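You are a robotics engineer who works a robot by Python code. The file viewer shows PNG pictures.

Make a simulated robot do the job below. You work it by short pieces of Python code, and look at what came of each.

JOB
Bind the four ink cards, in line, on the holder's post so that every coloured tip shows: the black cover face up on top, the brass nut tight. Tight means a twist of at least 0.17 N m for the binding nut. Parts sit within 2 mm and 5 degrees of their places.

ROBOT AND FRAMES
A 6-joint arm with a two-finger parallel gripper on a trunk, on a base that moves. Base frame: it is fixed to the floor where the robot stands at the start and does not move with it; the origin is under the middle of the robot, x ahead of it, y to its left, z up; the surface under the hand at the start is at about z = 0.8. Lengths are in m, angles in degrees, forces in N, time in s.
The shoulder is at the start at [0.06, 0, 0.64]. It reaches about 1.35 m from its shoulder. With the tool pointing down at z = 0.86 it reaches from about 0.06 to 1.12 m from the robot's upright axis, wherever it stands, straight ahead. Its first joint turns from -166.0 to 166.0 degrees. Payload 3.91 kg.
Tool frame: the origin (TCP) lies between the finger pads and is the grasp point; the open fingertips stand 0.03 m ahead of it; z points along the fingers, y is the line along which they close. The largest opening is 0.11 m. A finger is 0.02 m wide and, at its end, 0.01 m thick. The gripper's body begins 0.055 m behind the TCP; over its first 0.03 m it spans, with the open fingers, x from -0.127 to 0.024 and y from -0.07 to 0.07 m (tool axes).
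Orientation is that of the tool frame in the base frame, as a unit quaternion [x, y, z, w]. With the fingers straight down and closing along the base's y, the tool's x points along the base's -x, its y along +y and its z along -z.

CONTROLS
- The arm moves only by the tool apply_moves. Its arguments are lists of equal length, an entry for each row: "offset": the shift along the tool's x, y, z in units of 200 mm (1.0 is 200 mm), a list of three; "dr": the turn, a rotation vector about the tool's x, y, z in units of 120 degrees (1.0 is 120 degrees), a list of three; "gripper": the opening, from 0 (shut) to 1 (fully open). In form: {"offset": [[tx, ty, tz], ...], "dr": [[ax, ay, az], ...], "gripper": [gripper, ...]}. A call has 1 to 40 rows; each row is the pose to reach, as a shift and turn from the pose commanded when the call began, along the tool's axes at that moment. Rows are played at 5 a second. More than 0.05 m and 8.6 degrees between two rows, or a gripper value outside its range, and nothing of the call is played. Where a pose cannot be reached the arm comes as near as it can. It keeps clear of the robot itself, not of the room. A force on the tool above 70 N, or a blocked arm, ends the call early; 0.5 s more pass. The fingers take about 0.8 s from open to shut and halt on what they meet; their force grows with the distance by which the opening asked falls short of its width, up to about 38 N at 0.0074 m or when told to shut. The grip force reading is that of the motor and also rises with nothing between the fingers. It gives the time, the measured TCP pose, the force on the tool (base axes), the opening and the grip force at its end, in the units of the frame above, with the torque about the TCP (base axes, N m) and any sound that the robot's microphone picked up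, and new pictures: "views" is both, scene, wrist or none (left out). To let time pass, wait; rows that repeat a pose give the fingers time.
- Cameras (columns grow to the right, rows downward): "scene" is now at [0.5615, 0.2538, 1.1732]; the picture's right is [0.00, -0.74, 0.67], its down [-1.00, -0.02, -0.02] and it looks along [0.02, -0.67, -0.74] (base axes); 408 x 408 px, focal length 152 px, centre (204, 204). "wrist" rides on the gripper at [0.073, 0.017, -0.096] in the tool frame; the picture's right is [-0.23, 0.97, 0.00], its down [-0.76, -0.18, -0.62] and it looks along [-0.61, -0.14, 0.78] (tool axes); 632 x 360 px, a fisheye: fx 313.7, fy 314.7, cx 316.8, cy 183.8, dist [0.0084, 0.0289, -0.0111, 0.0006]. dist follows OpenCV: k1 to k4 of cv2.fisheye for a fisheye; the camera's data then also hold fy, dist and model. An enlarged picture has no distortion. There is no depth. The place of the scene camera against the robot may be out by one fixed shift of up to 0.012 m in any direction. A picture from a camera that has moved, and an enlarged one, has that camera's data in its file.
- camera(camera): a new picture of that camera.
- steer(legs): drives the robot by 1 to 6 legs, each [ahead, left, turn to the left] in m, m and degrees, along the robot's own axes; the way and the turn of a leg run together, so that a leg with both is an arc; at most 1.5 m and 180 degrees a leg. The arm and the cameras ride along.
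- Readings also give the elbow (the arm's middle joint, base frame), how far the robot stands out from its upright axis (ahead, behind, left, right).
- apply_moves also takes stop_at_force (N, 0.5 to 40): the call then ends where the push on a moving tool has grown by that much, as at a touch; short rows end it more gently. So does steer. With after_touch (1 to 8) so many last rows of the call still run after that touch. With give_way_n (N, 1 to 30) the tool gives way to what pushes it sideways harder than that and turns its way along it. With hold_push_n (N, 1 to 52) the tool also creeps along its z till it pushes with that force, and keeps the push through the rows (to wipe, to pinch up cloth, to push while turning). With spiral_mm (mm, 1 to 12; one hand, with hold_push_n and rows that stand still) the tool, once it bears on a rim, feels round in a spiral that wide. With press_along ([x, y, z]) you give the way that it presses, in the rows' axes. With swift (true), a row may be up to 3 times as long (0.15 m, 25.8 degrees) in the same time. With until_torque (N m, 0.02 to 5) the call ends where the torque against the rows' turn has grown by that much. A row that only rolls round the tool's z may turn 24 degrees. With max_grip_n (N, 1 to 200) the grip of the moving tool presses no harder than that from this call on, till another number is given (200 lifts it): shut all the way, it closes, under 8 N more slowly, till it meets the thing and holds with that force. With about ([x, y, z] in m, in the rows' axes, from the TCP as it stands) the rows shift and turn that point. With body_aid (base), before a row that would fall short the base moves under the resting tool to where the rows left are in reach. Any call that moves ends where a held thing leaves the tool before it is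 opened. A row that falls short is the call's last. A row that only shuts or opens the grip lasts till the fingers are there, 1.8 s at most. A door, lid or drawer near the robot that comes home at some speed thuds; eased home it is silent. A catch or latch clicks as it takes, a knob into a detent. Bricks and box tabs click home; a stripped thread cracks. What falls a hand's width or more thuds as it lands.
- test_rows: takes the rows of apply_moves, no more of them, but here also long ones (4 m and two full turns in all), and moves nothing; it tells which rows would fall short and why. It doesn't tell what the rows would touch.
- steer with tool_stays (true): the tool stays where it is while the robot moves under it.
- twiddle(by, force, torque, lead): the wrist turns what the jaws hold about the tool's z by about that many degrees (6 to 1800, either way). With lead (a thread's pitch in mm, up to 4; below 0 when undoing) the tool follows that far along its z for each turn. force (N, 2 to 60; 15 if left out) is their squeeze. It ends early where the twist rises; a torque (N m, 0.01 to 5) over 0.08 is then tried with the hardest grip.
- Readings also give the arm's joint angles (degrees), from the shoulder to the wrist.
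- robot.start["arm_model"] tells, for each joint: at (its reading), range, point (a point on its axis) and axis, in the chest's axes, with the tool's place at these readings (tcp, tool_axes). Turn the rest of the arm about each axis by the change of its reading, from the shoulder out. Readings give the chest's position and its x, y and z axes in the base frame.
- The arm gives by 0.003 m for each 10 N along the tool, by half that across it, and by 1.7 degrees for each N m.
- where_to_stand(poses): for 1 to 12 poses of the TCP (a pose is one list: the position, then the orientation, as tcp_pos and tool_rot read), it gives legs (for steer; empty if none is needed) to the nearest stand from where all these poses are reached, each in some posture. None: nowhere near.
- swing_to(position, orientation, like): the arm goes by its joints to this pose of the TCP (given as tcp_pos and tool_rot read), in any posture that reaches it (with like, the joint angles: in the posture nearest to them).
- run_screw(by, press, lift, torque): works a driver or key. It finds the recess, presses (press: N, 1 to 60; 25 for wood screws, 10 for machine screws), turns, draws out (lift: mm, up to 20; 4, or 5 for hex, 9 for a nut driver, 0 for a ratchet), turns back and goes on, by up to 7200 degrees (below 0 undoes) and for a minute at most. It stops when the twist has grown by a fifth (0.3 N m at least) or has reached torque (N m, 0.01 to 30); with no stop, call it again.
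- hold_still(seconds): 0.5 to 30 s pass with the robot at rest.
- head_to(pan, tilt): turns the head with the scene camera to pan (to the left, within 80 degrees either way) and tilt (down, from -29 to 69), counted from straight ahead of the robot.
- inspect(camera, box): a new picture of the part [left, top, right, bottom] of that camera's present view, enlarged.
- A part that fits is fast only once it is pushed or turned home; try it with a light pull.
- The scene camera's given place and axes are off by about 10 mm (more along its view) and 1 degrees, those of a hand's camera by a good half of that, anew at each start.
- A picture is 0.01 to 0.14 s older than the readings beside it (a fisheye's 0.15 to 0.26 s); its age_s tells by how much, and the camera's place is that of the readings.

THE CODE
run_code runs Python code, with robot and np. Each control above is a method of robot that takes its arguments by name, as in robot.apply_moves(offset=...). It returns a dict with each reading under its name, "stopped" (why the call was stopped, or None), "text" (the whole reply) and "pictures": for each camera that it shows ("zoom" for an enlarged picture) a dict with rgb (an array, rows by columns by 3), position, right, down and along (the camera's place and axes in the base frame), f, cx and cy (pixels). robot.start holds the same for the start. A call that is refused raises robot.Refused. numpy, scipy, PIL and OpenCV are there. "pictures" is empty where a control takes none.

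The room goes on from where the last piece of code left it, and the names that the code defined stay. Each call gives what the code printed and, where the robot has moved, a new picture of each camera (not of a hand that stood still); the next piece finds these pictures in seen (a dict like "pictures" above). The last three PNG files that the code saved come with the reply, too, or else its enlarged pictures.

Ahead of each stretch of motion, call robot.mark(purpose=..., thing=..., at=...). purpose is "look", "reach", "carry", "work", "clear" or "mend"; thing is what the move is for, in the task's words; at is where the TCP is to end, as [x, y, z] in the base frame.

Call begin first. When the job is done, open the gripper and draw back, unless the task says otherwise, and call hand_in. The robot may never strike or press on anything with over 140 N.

Request:
begin()

```text
The code runs in /workdir/runs/start0.
time: 0.0
tcp_pos: [0.4481, 0.3323, 1.1305]
tool_rot: [0.0, 1.0, -0.001, -0.001]
contact_force: [0.5, -0.3, 0.4]
ft_torque: [0.0, -0.01, 0.02]
gripper_width: 0.1098
finger_force: 0.0
joint angles: [-40.5, -7.5, 0.0, 91.5, 0.0, 95.9, 40.5]
elbow: [0.032, -0.0194, 1.2319]
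robot x, y, heading: [-0.0013, -0.0006, 0.0]
stands out: [0.577, 0.305, 0.401, 0.305]
chest position: [0.0613, 0.0011, 0.6389]
chest axes: [[1.0, 0.0, -0.002], [0.0, 1.0, -0.0009], [0.002, 0.0009, 1.0]]
head pan, tilt: [-41.8, -1.3]
at 0 s; pictures: scene, wrist
```

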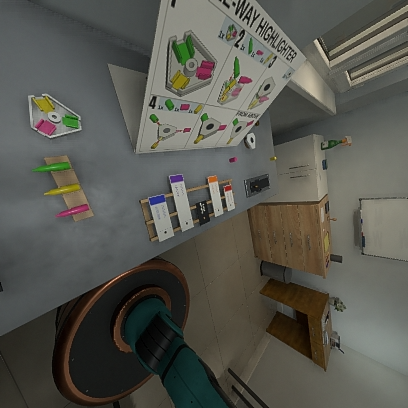

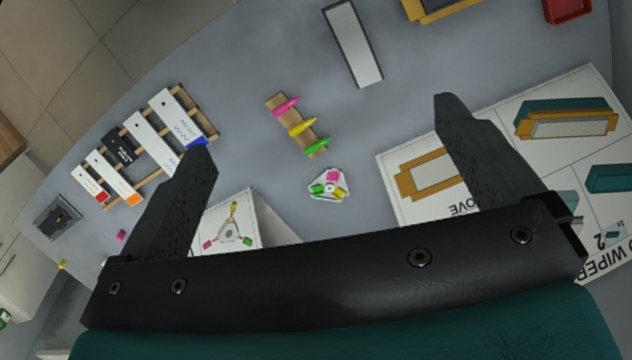

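```python
print(robot.start.keys())
print(robot.start['arm_model'])
for k,v in robot.start['pictures'].items():
    print(k,{a:(b if a!='rgb' else b.shape) for a,b in v.items()})
r=robot.inspect(camera='scene',box=[130,140,290,260])
print(r['text'])
r=robot.inspect(camera='wrist',box=[20,70,240,290])
print(r['text'])
```

```text
dict_keys(['stopped', 'text', 'time', 'tcp_pos', 'tool_rot', 'contact_force', 'ft_torque', 'gripper_width', 'finger_force', 'joint angles', 'elbow', 'robot x, y, heading', 'stands out', 'chest position', 'chest axes', 'head pan, tilt', 'pictures', 'arm_model'])
{'at': [-40.54, -7.47, 0.0, 91.49, -0.04, 95.93, 40.54], 'range': [[-164.0, 164.0], [-84.0, 118.0], [0.0, 0.0], [2.0, 147.0], [-164.0, 164.0], [-115.0, 115.0], [-172.0, 172.0]], 'point': [[-0.001, -0.0004, -0.1494], [-0.0013, -0.0006, 0.0006], [-0.0192, -0.0158, 0.1769], [-0.0262, -0.0214, 0.5944], [0.1023, 0.0886, 0.6589], [0.3835, 0.3291, 0.6985], [0.3837, 0.3292, 0.6285]], 'axis': [[0.002, 0.0009, -1.0], [-0.65, 0.7599, -0.0006], [0.0, 0.0, 0.0], [-0.65, 0.7599, -0.0006], [0.7556, 0.6464, 0.1062], [-0.65, 0.76, -0.0013], [0.0031, 0.0009, -1.0]], 'slides': [False, False, False, False, False, False, False], 'tcp': [0.3841, 0.3293, 0.4935], 'tool_axes': [[-1.0, 0.0, -0.0031], [0.0, 1.0, 0.0009], [0.0031, 0.0009, -1.0]]}
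scene {'position': array([0.5615, 0.2538, 1.1732]), 'right': array([ 6.000e-04, -7.443e-01,  6.678e-01]), 'down': array([-0.9997, -0.0157, -0.0165]), 'along': array([ 0.0228, -0.6676, -0.7441]), 'f': 152.1, 'cx': 204.0, 'cy': 204.0, 'age_s': 0.031, 'rgb': (408, 408, 3)}
wrist {'position': array([0.3769, 0.349 , 1.2267]), 'right': array([ 2.281e-01,  9.736e-01, -9.000e-04]), 'down': array([ 0.7617, -0.1778,  0.623 ]), 'along': array([ 0.6064, -0.1428, -0.7822]), 'f': 313.7, 'cx': 316.8, 'cy': 183.8, 'fy': 314.7, 'dist': array([ 0.0084,  0.0289, -0.0111,  0.0006]), 'model': 'fisheye', 'age_s': 0.225, 'rgb': (360, 632, 3)}
2.55 times; it has an f, cx and cy of its own
1.73 times; it has an f, cx and cy of its own
at 0 s; pictures: 002_zoom.png, 003_zoom.png
```

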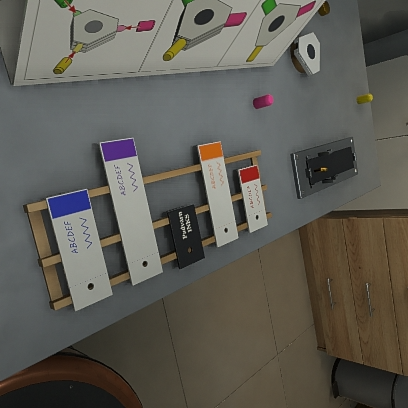

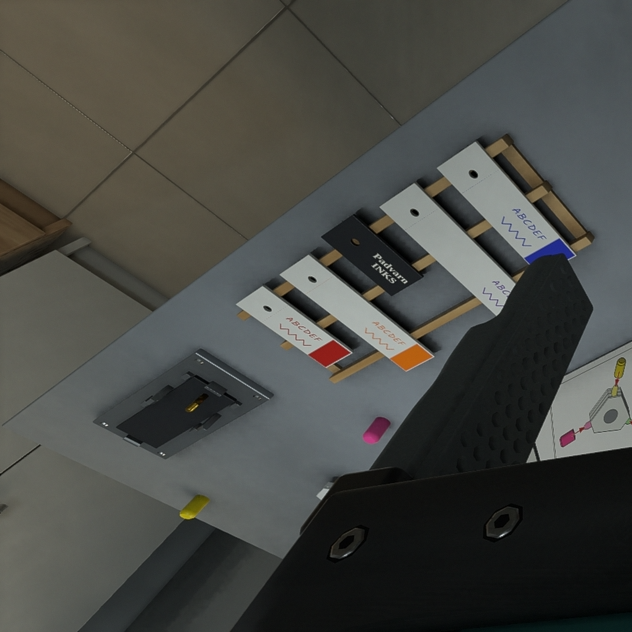

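```python
r=robot.inspect(camera='scene',box=[235,160,285,210])
print(r['text'])
r=robot.inspect(camera='wrist',box=[25,185,90,250])
print(r['text'])
r=robot.inspect(camera='scene',box=[215,110,295,190])
print(r['text'])
```

```text
8.16 times; it has an f, cx and cy of its own
4.51 times; it has an f, cx and cy of its own
5.10 times; it has an f, cx and cy of its own
at 0 s; pictures: 004_zoom.png, 005_zoom.png, 006_zoom.png
```

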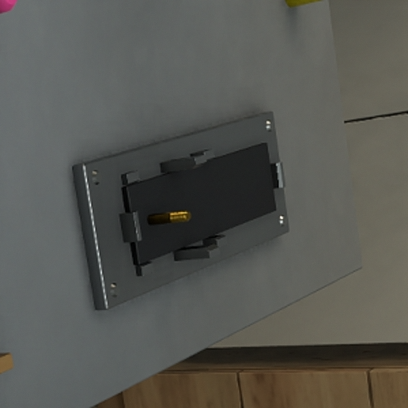

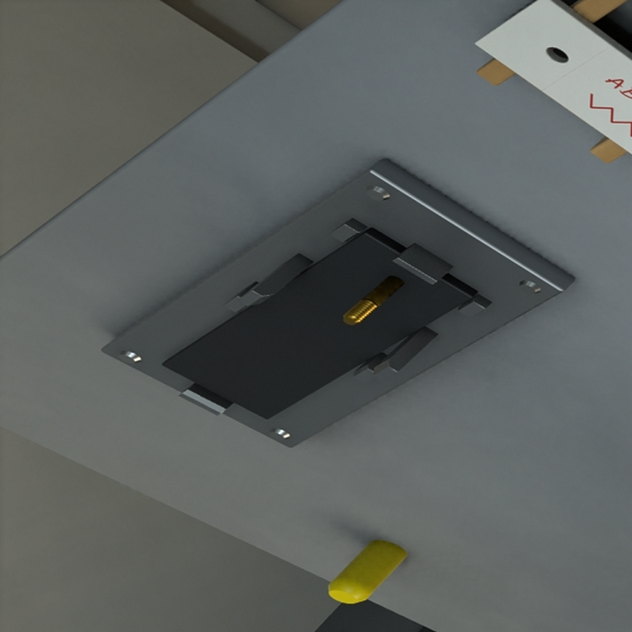

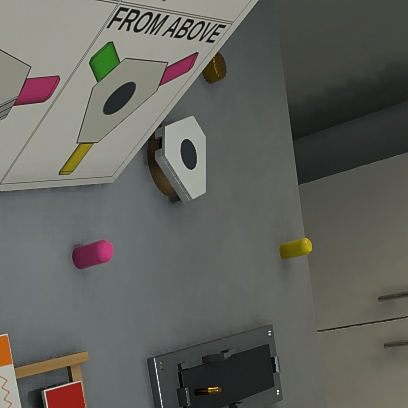

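```python
import cv2
from PIL import Image
from scipy.spatial.transform import Rotation as Rot
def ray(p,u,v):
    if p.get('model')=='fisheye':
        K=np.array([[p['f'],0,p['cx']],[0,p['fy'],p['cy']],[0,0,1]])
        x,y=cv2.fisheye.undistortPoints(np.array([[[u,v]]],float),K,np.array(p['dist'],float))[0,0]
    else:
        x=(u-p['cx'])/p['f'];y=(v-p['cy'])/p.get('fy',p['f'])
    d=x*np.array(p['right'])+y*np.array(p['down'])+np.array(p['along'])
    return np.array(p['position'],float),d/np.linalg.norm(d)
def onz(p,u,v,z):
    o,d=ray(p,u,v);return o+d*(z-o[2])/d[2]
def tri(*rs):
    A=np.zeros((3,3));b=np.zeros(3)
    for o,d in rs:
        M=np.eye(3)-np.outer(d,d);A+=M;b+=M@o
    x=np.linalg.solve(A,b)
    return x,[np.linalg.norm(np.cross(x-o,d)) for o,d in rs]
def proj(p,X):
    X=np.atleast_2d(X)-np.array(p['position'])
    c=np.stack([X@np.array(p['right']),X@np.array(p['down']),X@np.array(p['along'])],1)
    if p.get('model')=='fisheye':
        r=np.hypot(c[:,0],c[:,1]);th=np.arctan2(r,c[:,2]);k=p['dist']
        td=th*(1+k[0]*th**2+k[1]*th**4+k[2]*th**6+k[3]*th**8)
        s=td/np.maximum(r,1e-9)
        return np.stack([p['f']*c[:,0]*s+p['cx'],p['fy']*c[:,1]*s+p['cy']],1)
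    return np.stack([p['f']*c[:,0]/c[:,2]+p['cx'],p.get('fy',p['f'])*c[:,1]/c[:,2]+p['cy']],1)
def zoom(cam,box):
    r=robot.inspect(camera=cam,box=[int(round(b)) for b in box]);return r['pictures']['zoom']
def save(p,name,s=1):
    im=Image.fromarray(p['rgb'] if isinstance(p,dict) else p)
    if s!=1: im=im.resize((int(im.width*s),int(im.height*s)),Image.BICUBIC)
    im.save(name)
np.set_printoptions(precision=4,suppress=True)
z1=zoom('scene',[240,105,280,145]);save(z1,'a.png',2)
z2=zoom('scene',[135,165,240,250]);save(z2,'b.png',2)
z3=zoom('wrist',[60,70,230,220]);save(z3,'c.png',1.5)
for z in (z1,z2,z3): print({a:(b if a!='rgb' else b.shape) for a,b in z.items()})
S=robot.start['pictures']['scene'];W=robot.start['pictures']['wrist']
for n,(u,v) in dict(nut=(257,123),holder=(254,187),red=(229,198),blue=(160,218),pink=(233,160),yellow=(272,159),sign1=(135,152),sign2=(238,146),sign3=(108,64),lid=(250,141)).items(): print(n,onz(S,u,v,0.8))
```

```text
{'position': array([0.5615, 0.2538, 1.1732]), 'right': array([ 0.0006, -0.7443,  0.6678]), 'down': array([-0.9997, -0.0157, -0.0165]), 'along': array([ 0.0228, -0.6676, -0.7441]), 'f': 1551.1, 'cx': -367.2, 'cy': 1009.8, 'age_s': 0.031, 'rgb': (408, 408, 3)}
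{'position': array([0.5615, 0.2538, 1.1732]), 'right': array([ 0.0006, -0.7443,  0.6678]), 'down': array([-0.9997, -0.0157, -0.0165]), 'along': array([ 0.0228, -0.6676, -0.7441]), 'f': 590.9, 'cx': 268.1, 'cy': 190.4, 'age_s': 0.031, 'rgb': (408, 408, 3)}
{'position': array([0.3769, 0.349 , 1.2267]), 'right': array([ 0.2281,  0.9736, -0.0009]), 'down': array([ 0.7617, -0.1778,  0.623 ]), 'along': array([ 0.6064, -0.1428, -0.7822]), 'f': 773.0, 'cx': 852.2, 'cy': 447.0, 'age_s': 0.225, 'rgb': (632, 632, 3)}
nut [ 0.9739 -0.4283  0.8   ]
holder [ 0.6577 -0.3963  0.8   ]
red [ 0.5982 -0.2111  0.8   ]
blue [0.5339 0.0734 0.8   ]
pink [ 0.7518 -0.2371  0.8   ]
yellow [ 0.8315 -0.5895  0.8   ]
sign1 [0.6921 0.1375 0.8   ]
sign2 [ 0.8178 -0.2712  0.8   ]
sign3 [0.8673 0.1943 0.8   ]
lid [ 0.8662 -0.364   0.8   ]
at 0 s; pictures: a.png, b.png, c.png
```

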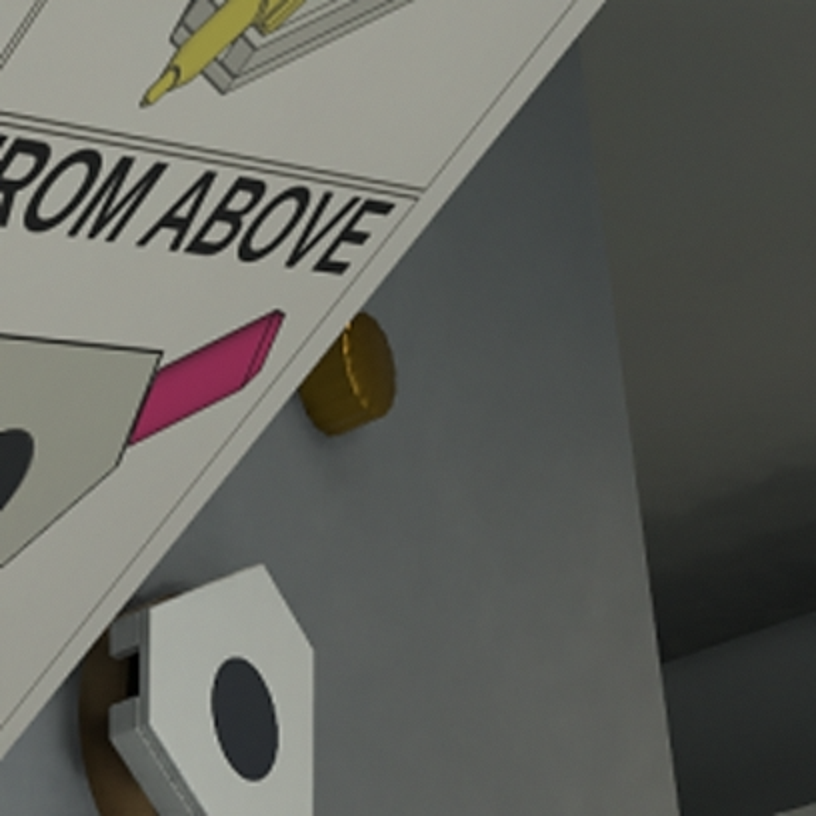

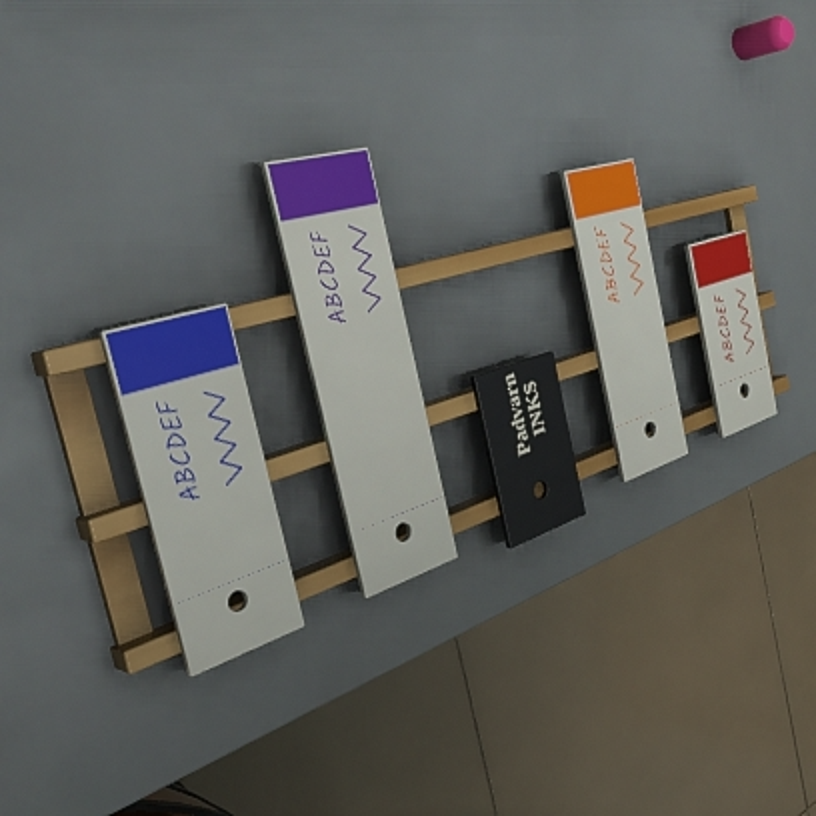

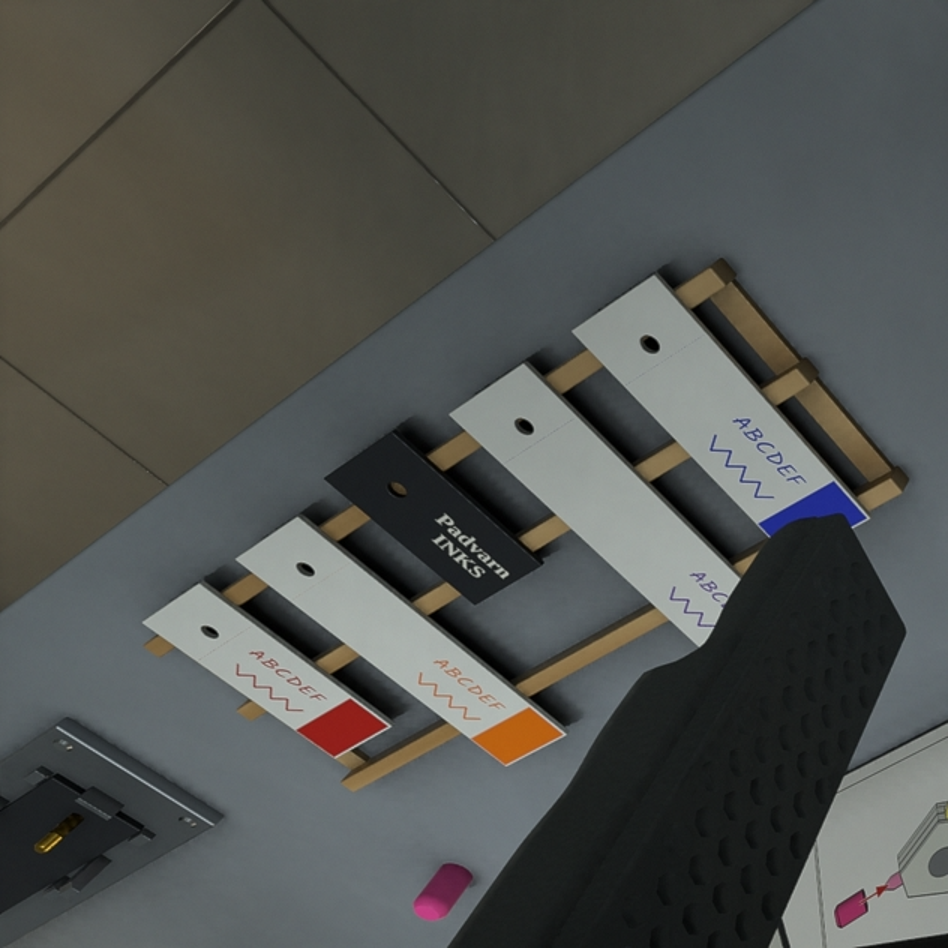

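```python
def top(p,x0,x1,y0,y1,z,res):
    # picture: up = +x, left = +y
    xs=np.arange(x1,x0,-res);ys=np.arange(y1,y0,-res)
    X,Y=np.meshgrid(xs,ys,indexing='ij')
    uv=proj(p,np.stack([X.ravel(),Y.ravel(),np.full(X.size,z)],1)).astype(np.float32)
    return cv2.remap(p['rgb'],uv[:,0].reshape(X.shape),uv[:,1].reshape(X.shape),cv2.INTER_CUBIC)
pts={'blueh':((238,600),(650,343)),'purph':((403,531),(524,426)),'blkh':((540,489),(397,489)),'orh':((650,429),(305,569)),'redh':((744,390),(210,632)),
'blue_c1':((191,676),(656,275)),'blue_c2':((303,627),(572,332)),'or_t1':((567,170),(565,735)),'or_t2':((634,158),(506,766)),'red_t1':((689,241),(390,726)),'red_t2':((748,231),(336,758)),'red_c2':((777,414),(143,622)),'red_c1':((724,437),(200,583))}
for n,(a,b) in pts.items():
    print(n,*tri(ray(z2,a[0]/2,a[1]/2),ray(z3,b[0]/1.5,b[1]/1.5)))
save(top(S,0.2,1.3,-0.8,0.6,0.8,0.0015),'a.png')
save(top(W,0.2,1.3,-0.8,0.9,0.8,0.0015),'b.png')
z4=zoom('scene',[100,0,310,210]);save(z4,'c.png',2)
```

```text
blueh [0.4966 0.0625 0.7964] [np.float64(0.006717803326509464), np.float64(0.0067178033265096)]
purph [ 0.5158 -0.0038  0.8008] [np.float64(0.0065135028578796805), np.float64(0.006513502857879709)]
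blkh [ 0.5285 -0.0708  0.8042] [np.float64(0.00643049106582925), np.float64(0.006430491065829228)]
orh [ 0.5525 -0.1326  0.809 ] [np.float64(0.006477597491493512), np.float64(0.006477597491493633)]
redh [ 0.5702 -0.1941  0.8135] [np.float64(0.006409578856882325), np.float64(0.006409578856882082)]
blue_c1 [0.4731 0.0796 0.7963] [np.float64(0.006717588426811506), np.float64(0.006717588426811435)]
blue_c2 [0.4849 0.039  0.8007] [np.float64(0.0063182255419133625), np.float64(0.006318225541913419)]
or_t1 [ 0.6612 -0.0776  0.8125] [np.float64(0.006996449121808328), np.float64(0.006996449121808183)]
or_t2 [ 0.6705 -0.1141  0.8163] [np.float64(0.006908067156001693), np.float64(0.006908067156001588)]
red_t1 [ 0.6389 -0.158   0.8103] [np.float64(0.006433441045890509), np.float64(0.006433441045890413)]
red_t2 [ 0.6448 -0.1861  0.8212] [np.float64(0.007375340323585082), np.float64(0.00737534032358521)]
red_c2 [ 0.5585 -0.218   0.8146] [np.float64(0.006734582372592302), np.float64(0.006734582372592208)]
red_c1 [ 0.5479 -0.1813  0.811 ] [np.float64(0.0068913742867520245), np.float64(0.0068913742867520176)]
at 0 s; pictures: a.png, b.png, c.png
```

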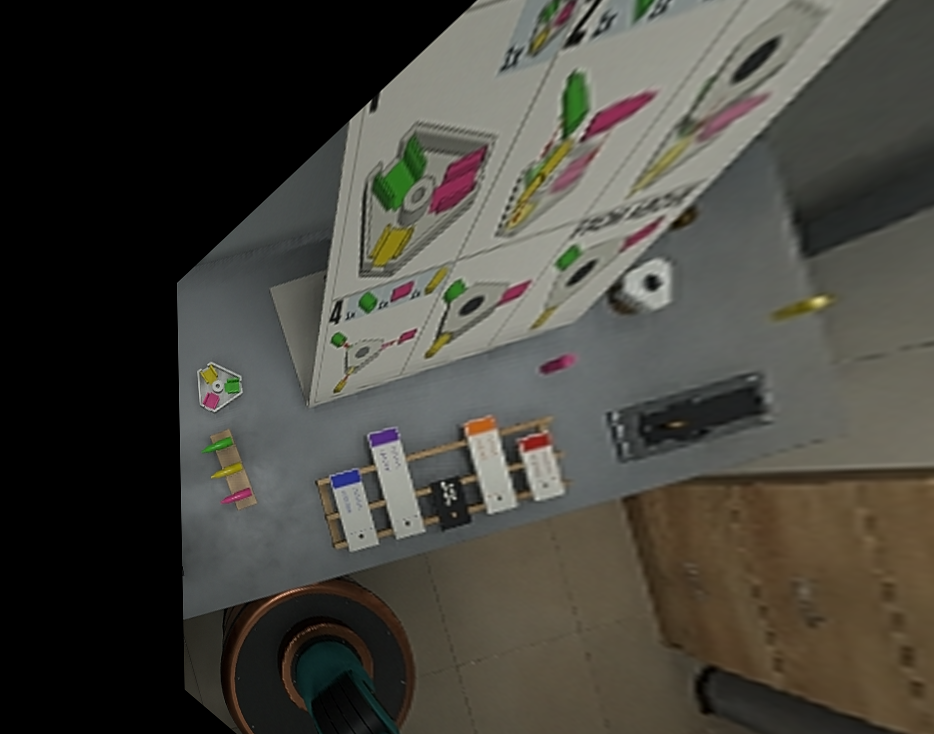

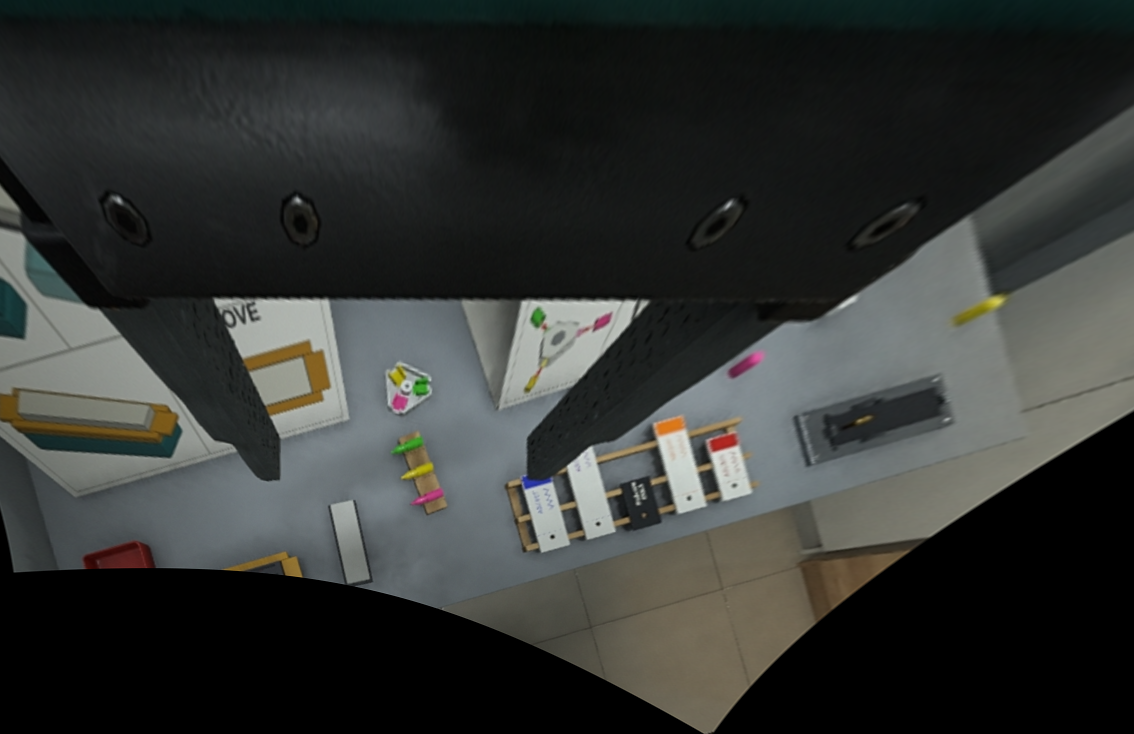

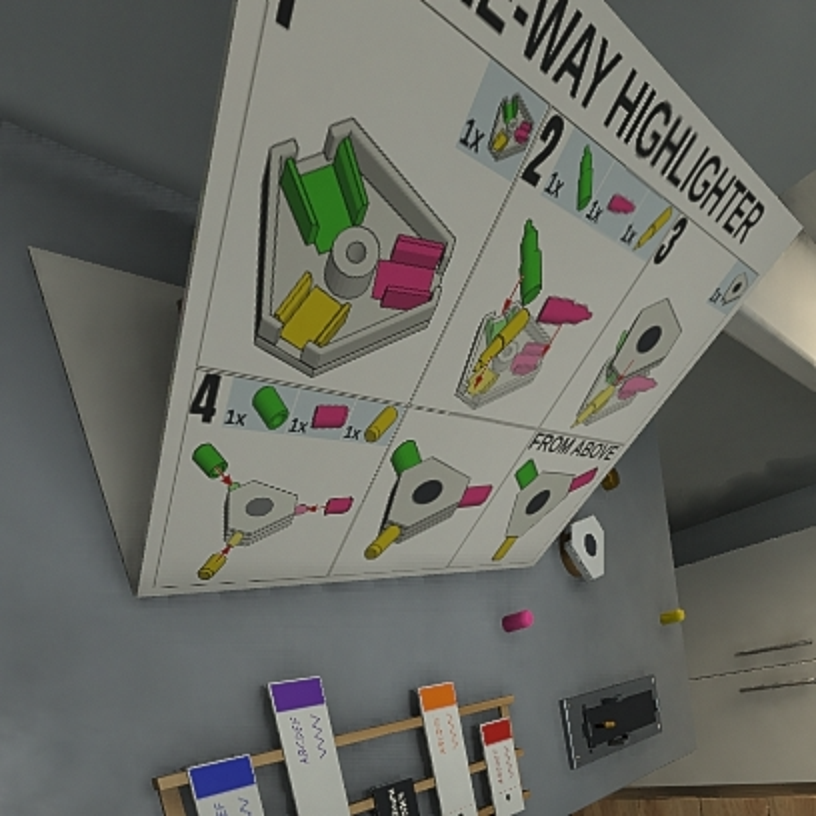

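```python
A=onz(z4,139/2,597/2,0.8);B=onz(z4,534/2,566/2,0.8);print(A,B,np.linalg.norm(A-B))
rr=(B-A)/np.linalg.norm(B-A);uu=np.array([-rr[1],rr[0],0]);print(uu,np.degrees(np.arctan2(uu[1],uu[0])))
o,d=ray(z4,802/2,232/2);T=o+d*((B-o)@rr)/(d@rr);print('top right',T,(T-B)@uu)
import pickle
VIEWS=[]
def state():
    r=robot.camera(camera='wrist');return r
r=robot.camera(camera='wrist');print(r.keys(),r['text'])
def zoom_at(cam,p,X,half):
    u,v=proj(p,X)[0];return zoom(cam,[u-half,v-half,u+half,v+half])
v0={'pos':np.array(robot.start['tcp_pos']),'rot':np.array(robot.start['tool_rot']),'full':r['pictures']['wrist'],'z':[]}
for box in ([140,80,210,150],[100,100,170,170],[65,140,145,220],[25,185,90,250],[295,155,360,220],[315,0,395,90],[420,80,490,150],[165,130,235,200]):
    v0['z'].append(zoom('wrist',box))
VIEWS.append(v0)
save(v0['z'][0],'a.png');save(v0['z'][6],'b.png');save(v0['z'][7],'c.png')
```

```text
[0.6886 0.1358 0.8   ] [ 0.8181 -0.2672  0.8   ] 0.423297730051284
[0.952 0.306 0.   ] 17.81902726327664
top right [ 0.9615 -0.2211  1.0585] 0.1506060319076681
dict_keys(['stopped', 'text', 'taken', 'pictures']) taken
at 0 s; pictures: a.png, b.png, c.png
```

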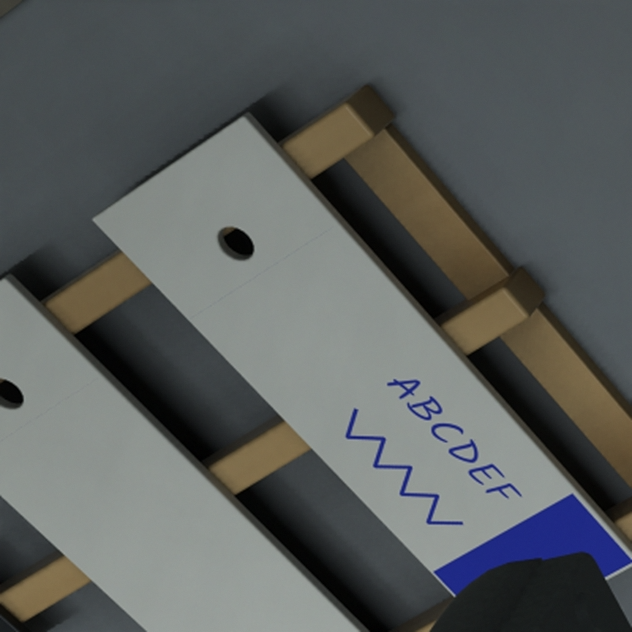

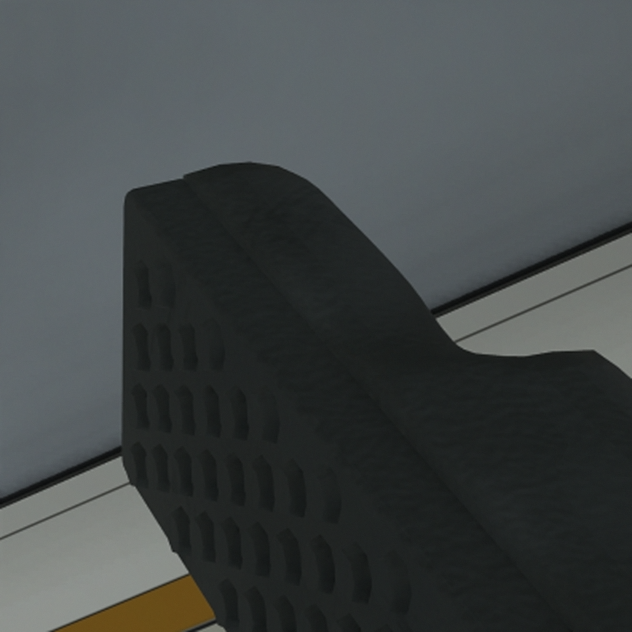

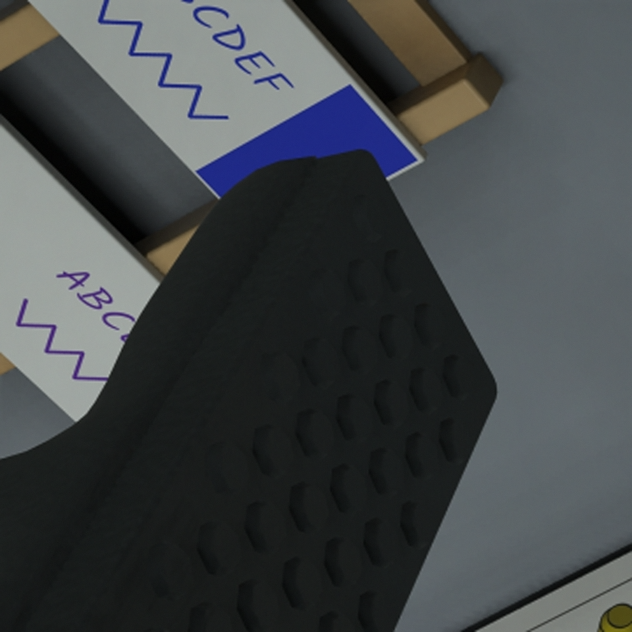

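```python
from scipy.spatial.transform import Slerp
from scipy.interpolate import CubicSpline
def RY(yaw): return Rot.from_euler('z',yaw,degrees=True)*Rot.from_quat([0,1,0,0])
CUR={'p':np.array(robot.start['tcp_pos'],float),'R':Rot.from_quat(robot.start['tool_rot']),'g':1.0}
LAST=robot.start
def rows_of(P,Rs,G):
    p0,R0=CUR['p'],CUR['R']
    return dict(offset=[(R0.inv().apply(p-p0)/0.2).tolist() for p in P],dr=[(np.degrees((R0.inv()*R).as_rotvec())/120).tolist() for R in Rs],gripper=[float(np.clip(g,0,1)) for g in G])
def brief(r):
    e=(Rot.from_quat(r['tool_rot'])*Rot.from_quat([0,1,0,0]).inv()).as_euler('ZYX',degrees=True)
    print('t',r['time'],'pos',r['tcp_pos'],'ypr',e.round(2),'F',r['contact_force'],'T',r['ft_torque'],'w',r['gripper_width'],'ff',r['finger_force'],'stop',r['stopped'])
def play(P,Rs,G,**kw):
    global LAST
    r=robot.apply_moves(**rows_of(P,Rs,G),**kw);LAST=r
    if r['stopped'] or 'hold_push_n' in kw or 'give_way_n' in kw:
        CUR.update(p=np.array(r['tcp_pos'],float),R=Rot.from_quat(r['tool_rot']),g=G[-1])
    else: CUR.update(p=np.array(P[-1]),R=Rs[-1],g=G[-1])
    brief(r);return r
def plan(p,R=None,g=None,ctrl=(),v=0.04,w=7.5,rspan=(0,1),gspan=(0,1),nmin=2):
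    # Bezier path through control points, eased at both ends
    R=CUR['R'] if R is None else R;g=CUR['g'] if g is None else g
    C=np.array([CUR['p'],*ctrl,p],float)
    t=np.linspace(0,1,400)[:,None];Q=[c[None]*np.ones_like(t) for c in C]
    while len(Q)>1: Q=[(1-t)*a+t*b for a,b in zip(Q[:-1],Q[1:])]
    Q=Q[0];s=np.r_[0,np.cumsum(np.linalg.norm(np.diff(Q,axis=0),axis=1))]+np.arange(400)*1e-12;L=s[-1]
    ang=np.degrees((CUR['R'].inv()*R).magnitude())
    sl=Slerp([0,1],Rot.concatenate([CUR['R'],R]))
    for n in range(nmin,41):
        x=np.arange(0,n+1)/n;e=0.35*x+0.65*(3*x**2-2*x**3)
        er=np.clip((e-rspan[0])/(rspan[1]-rspan[0]),0,1)
        if np.diff(e).max()*L<=v and np.diff(er).max()*ang<=w: break
    e=e[1:];er=er[1:];eg=np.clip((e-gspan[0])/(gspan[1]-gspan[0]),0,1)
    P=[np.array([np.interp(k*L,s,Q[:,i]) for i in range(3)]) for k in e]
    return P,[sl(k) for k in er],[CUR['g']+(g-CUR['g'])*k for k in eg]
def go(p,R=None,g=None,kw={},**a): return play(*plan(p,R,g,**a),**kw)
tgt=[0.545,0.005,0.95]
pl=plan(tgt,RY(16.5),0.056/0.11,ctrl=[[0.53,0.04,1.08]])
print(robot.test_rows(**rows_of(*pl))['text'])
robot.mark(purpose='reach',thing='purple ink card',at=tgt)
r=play(*pl,views='both');print(r['text'])
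for k,v in r['pictures'].items(): print(k,{a:b for a,b in v.items() if a!='rgb'})
```

```text
every row is in reach
t 4.3 pos [0.5449, 0.0036, 0.9498] ypr [16.68 -0.24  0.08] F [-0.1, -0.3, 0.4] T [0.01, -0.01, -0.02] w 0.0552 ff 0.1 stop None
time: 4.3
tcp_pos: [0.5449, 0.0036, 0.9498]
tool_rot: [-0.145, 0.989, 0.001, 0.002]
contact_force: [-0.1, -0.3, 0.4]
ft_torque: [0.01, -0.01, -0.02]
gripper_width: 0.0552
finger_force: 0.1
joint angles: [-0.3, -10.5, 0.0, 113.2, 0.3, 77.0, -16.4]
elbow: [-0.0008, 0.0016, 1.2308]
joints allow a turn about the tool's z of: [180.0, -150.0]
robot x, y, heading: [-0.0013, -0.0006, 0.0]
stands out: [0.691, 0.305, 0.305, 0.305]
chest position: [0.0617, -0.0002, 0.6388]
chest axes: [[1.0, 0.0, -0.0021], [0.0, 1.0, 0.0], [0.0021, 0.0, 1.0]]
head pan, tilt: [-41.8, -1.3]
scene {'position': array([ 0.6747, -0.0389,  0.9927]), 'right': array([ 0.211 , -0.7172,  0.6642]), 'down': array([-0.9535, -0.3005, -0.0215]), 'along': array([ 0.215 , -0.6288, -0.7473]), 'f': 152.1, 'cx': 204.0, 'cy': 204.0, 'age_s': 0.046}
wrist {'position': array([ 0.4719, -0.0014,  1.0462]), 'right': array([-0.06  ,  0.9982,  0.0039]), 'down': array([0.7783, 0.0443, 0.6264]), 'along': array([ 0.625 ,  0.0407, -0.7795]), 'f': 313.7, 'cx': 316.8, 'cy': 183.8, 'fy': 314.7, 'dist': array([ 0.0084,  0.0289, -0.0111,  0.0006]), 'model': 'fisheye', 'age_s': 0.239}
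at 4 s; pictures: scene, wrist
```

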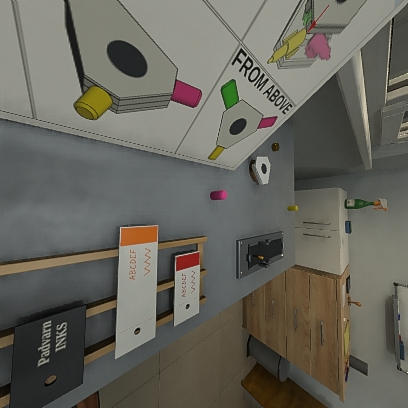

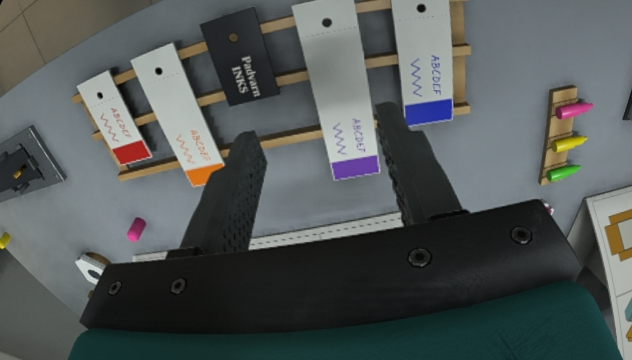

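```python
def newview():
    v={'pos':np.array(LAST['tcp_pos']),'rot':np.array(LAST['tool_rot']),'w':LAST['gripper_width'],'full':robot.camera(camera='wrist')['pictures']['wrist'],'scene':robot.camera(camera='scene')['pictures']['scene'],'z':[],'sz':[]}
    VIEWS.append(v);return v
v1=newview()
for box in ([380,0,460,80],[285,0,365,80],[195,5,275,85],[120,40,200,120],[70,65,150,145],[0,120,80,200],[390,70,470,150],[315,115,395,195],[165,125,245,205],[95,110,175,190]):
    v1['z'].append(zoom('wrist',box))
v1['sz'].append(zoom('scene',[230,225,290,285]));v1['sz'].append(zoom('scene',[245,130,305,190]))
save(v1['sz'][0],'a.png',2);save(v1['sz'][1],'b.png',2);save(v1['z'][5],'c.png',1.5)
```

```text
at 4 s; pictures: a.png, b.png, c.png
```

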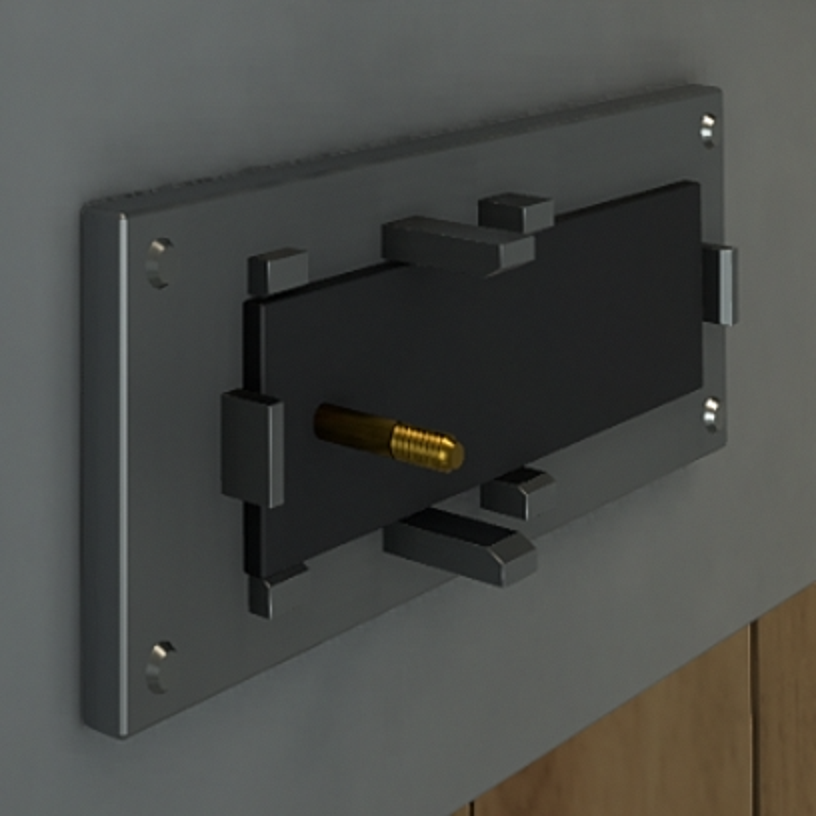

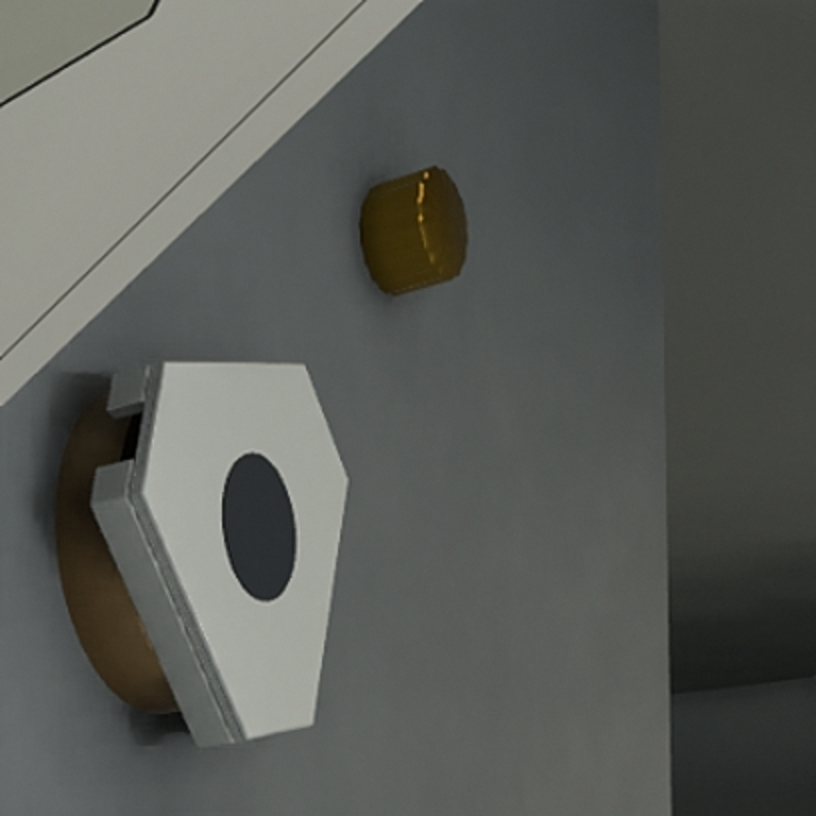

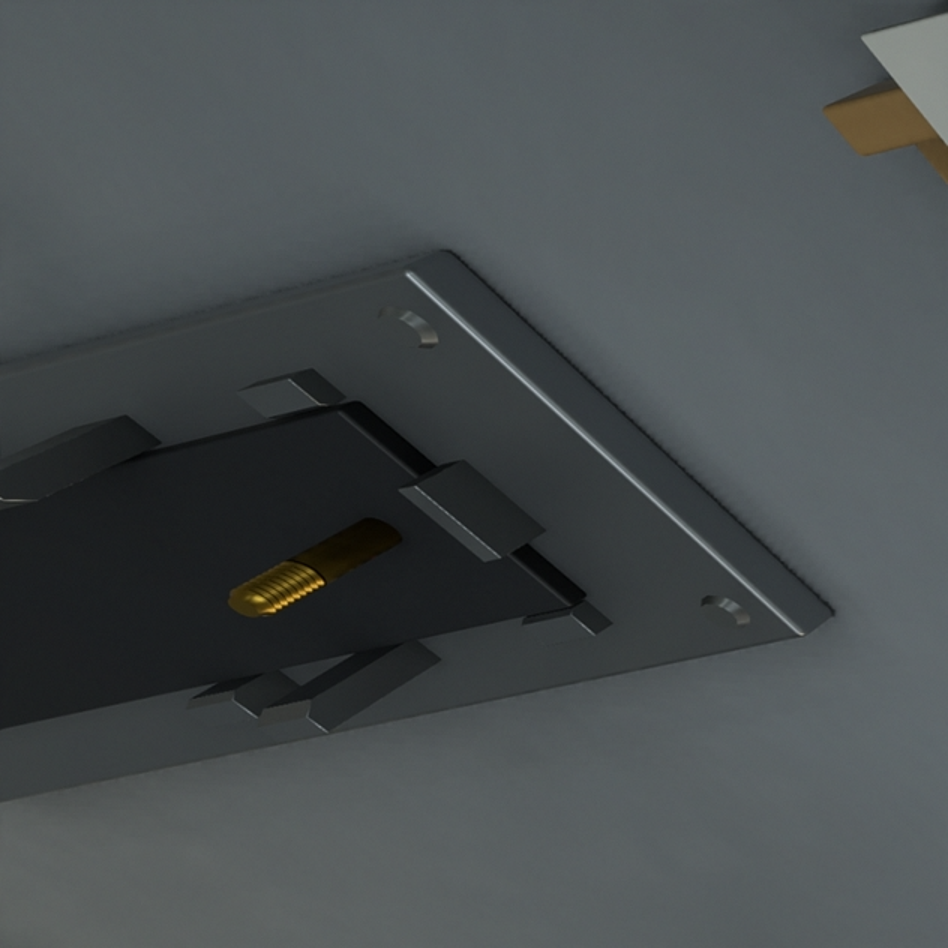

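```python
def tile(ps,cols,s=1):
    ims=[cv2.resize(p['rgb'] if isinstance(p,dict) else p,None,fx=s,fy=s,interpolation=cv2.INTER_AREA) for p in ps]
    while len(ims)%cols: ims.append(np.zeros_like(ims[0]))
    return np.vstack([np.hstack(ims[i:i+cols]) for i in range(0,len(ims),cols)])
def gam(im,g=0.55): return (255*((im['rgb'] if isinstance(im,dict) else im)/255.)**g).astype(np.uint8)
save(tile(v1['z'][:4],2),'a.png');save(tile([v0['z'][1],v0['z'][2],gam(v0['z'][3]),v1['z'][4]],2),'b.png')
save(top(v1['full'],0.45,0.75,-0.45,0.15,0.812,0.0005),'c.png')
for n,a,b in [('blue',(650,343),(421,8)),('purple',(524,426),(326.5,22)),('black',(397,489),(233,37)),('or',(305,569),(158.5,71)),('red',(210,632),(100,95))]:
    print(n,*tri(ray(z3,a[0]/1.5,a[1]/1.5),ray(v1['full'],*b)))
```

```text
blue [0.4927 0.0783 0.8088] [np.float64(0.0010011237208026008), np.float64(0.0010011237208025772)]
purple [0.5123 0.0093 0.8069] [np.float64(0.0012616368101591082), np.float64(0.0012616368101588148)]
black [ 0.5263 -0.0618  0.8044] [np.float64(0.0012949723635625801), np.float64(0.0012949723635623947)]
or [ 0.5534 -0.1318  0.8011] [np.float64(0.0008125075192581033), np.float64(0.0008125075192581157)]
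red [ 0.575  -0.2056  0.7963] [np.float64(0.0008943052454318643), np.float64(0.0008943052454316329)]
at 4 s; pictures: a.png, b.png, c.png
```

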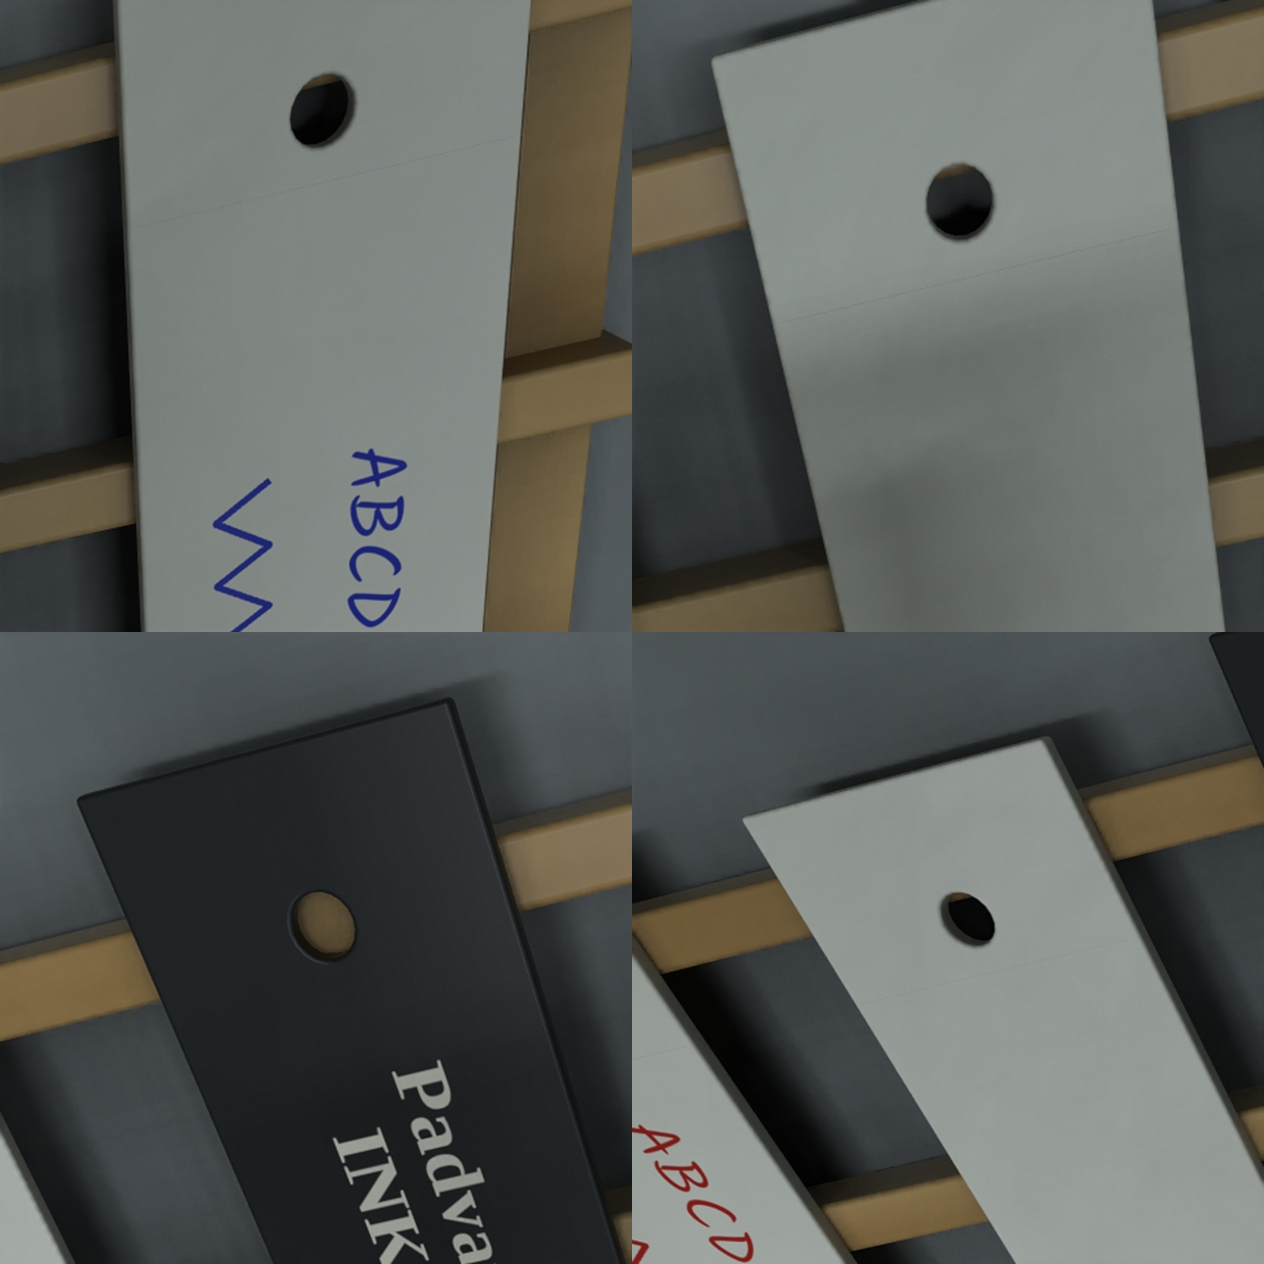

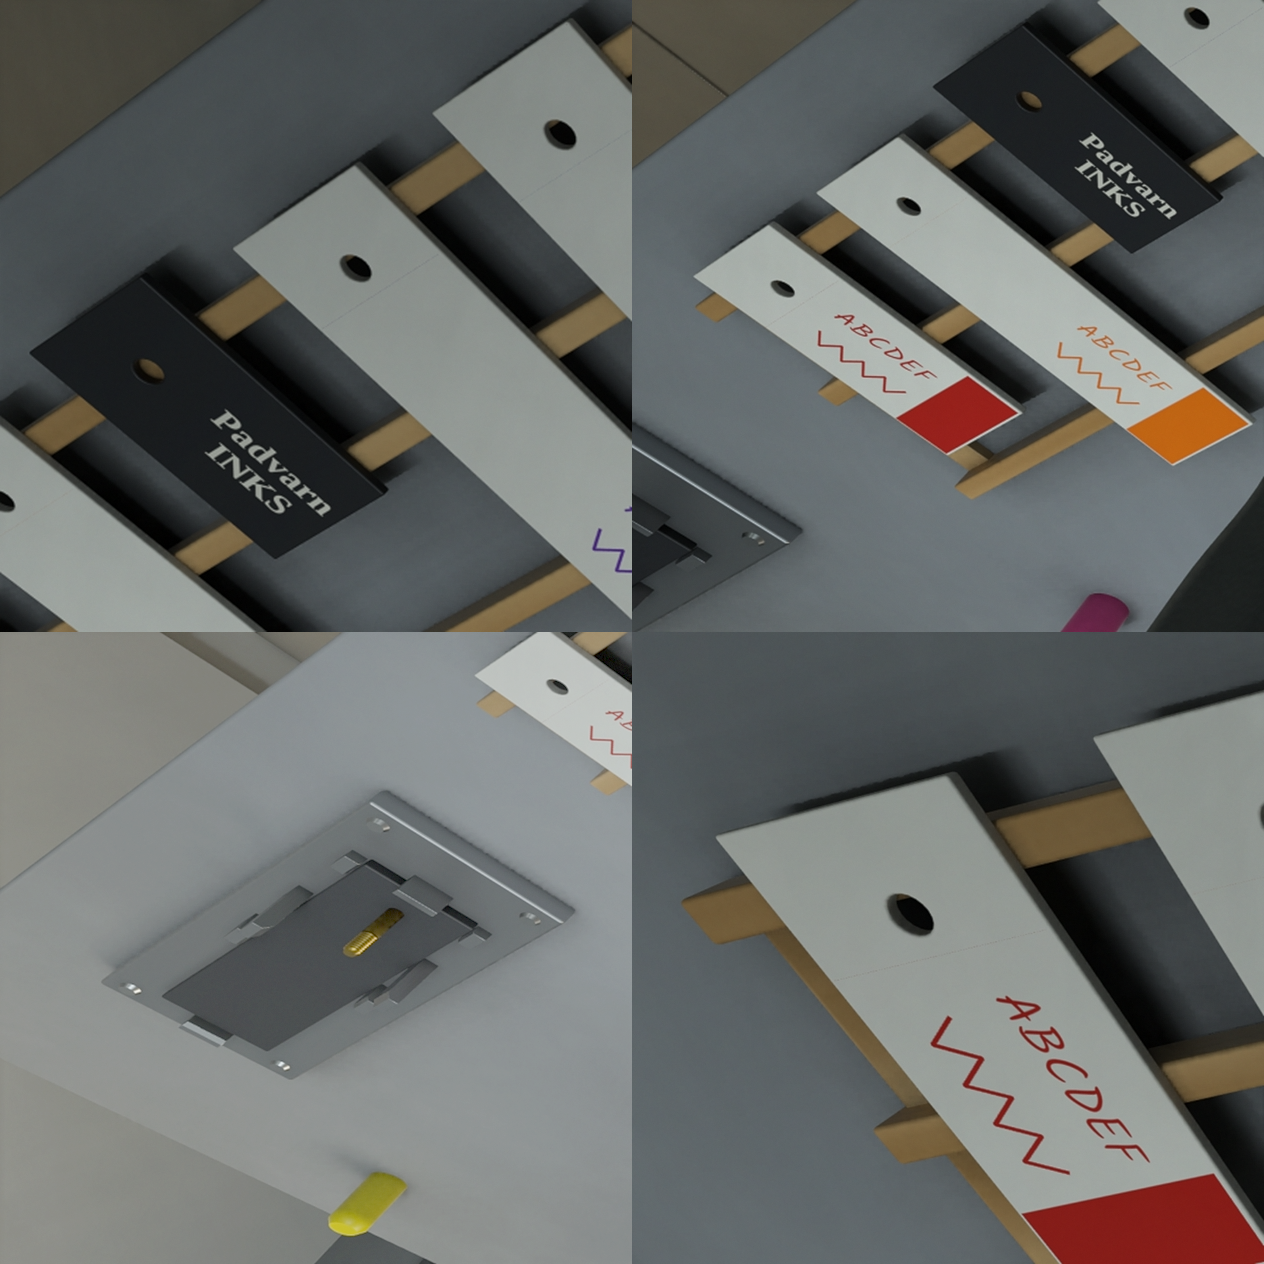

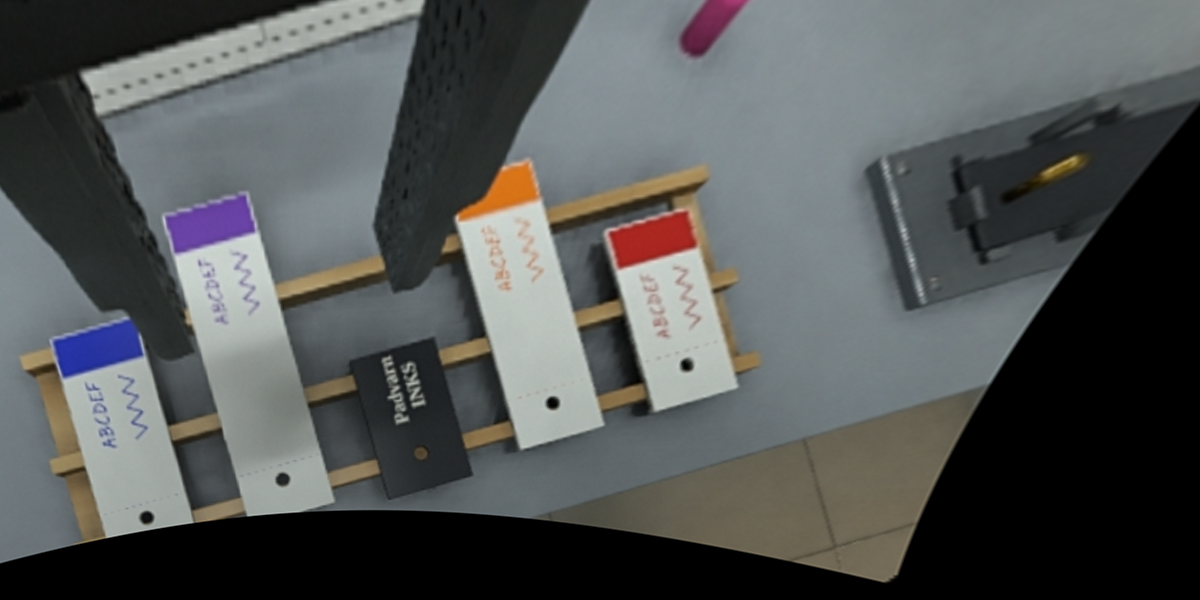

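```python
v1['z'].append(zoom('wrist',[355,85,425,155]));v1['z'].append(zoom('wrist',[220,115,290,185]))
save(tile([gam(v1['z'][10]),gam(v1['z'][11]),v1['z'][8],v1['z'][9]],2),'a.png')
save(tile([v1['z'][6],v1['z'][7],gam(v1['z'][5]),gam(v0['z'][3])],2),'b.png')
v1['sz'].append(zoom('scene',[105,215,220,330]))
save(v1['sz'][2],'c.png',2)
```

```text
at 4 s; pictures: a.png, b.png, c.png
```

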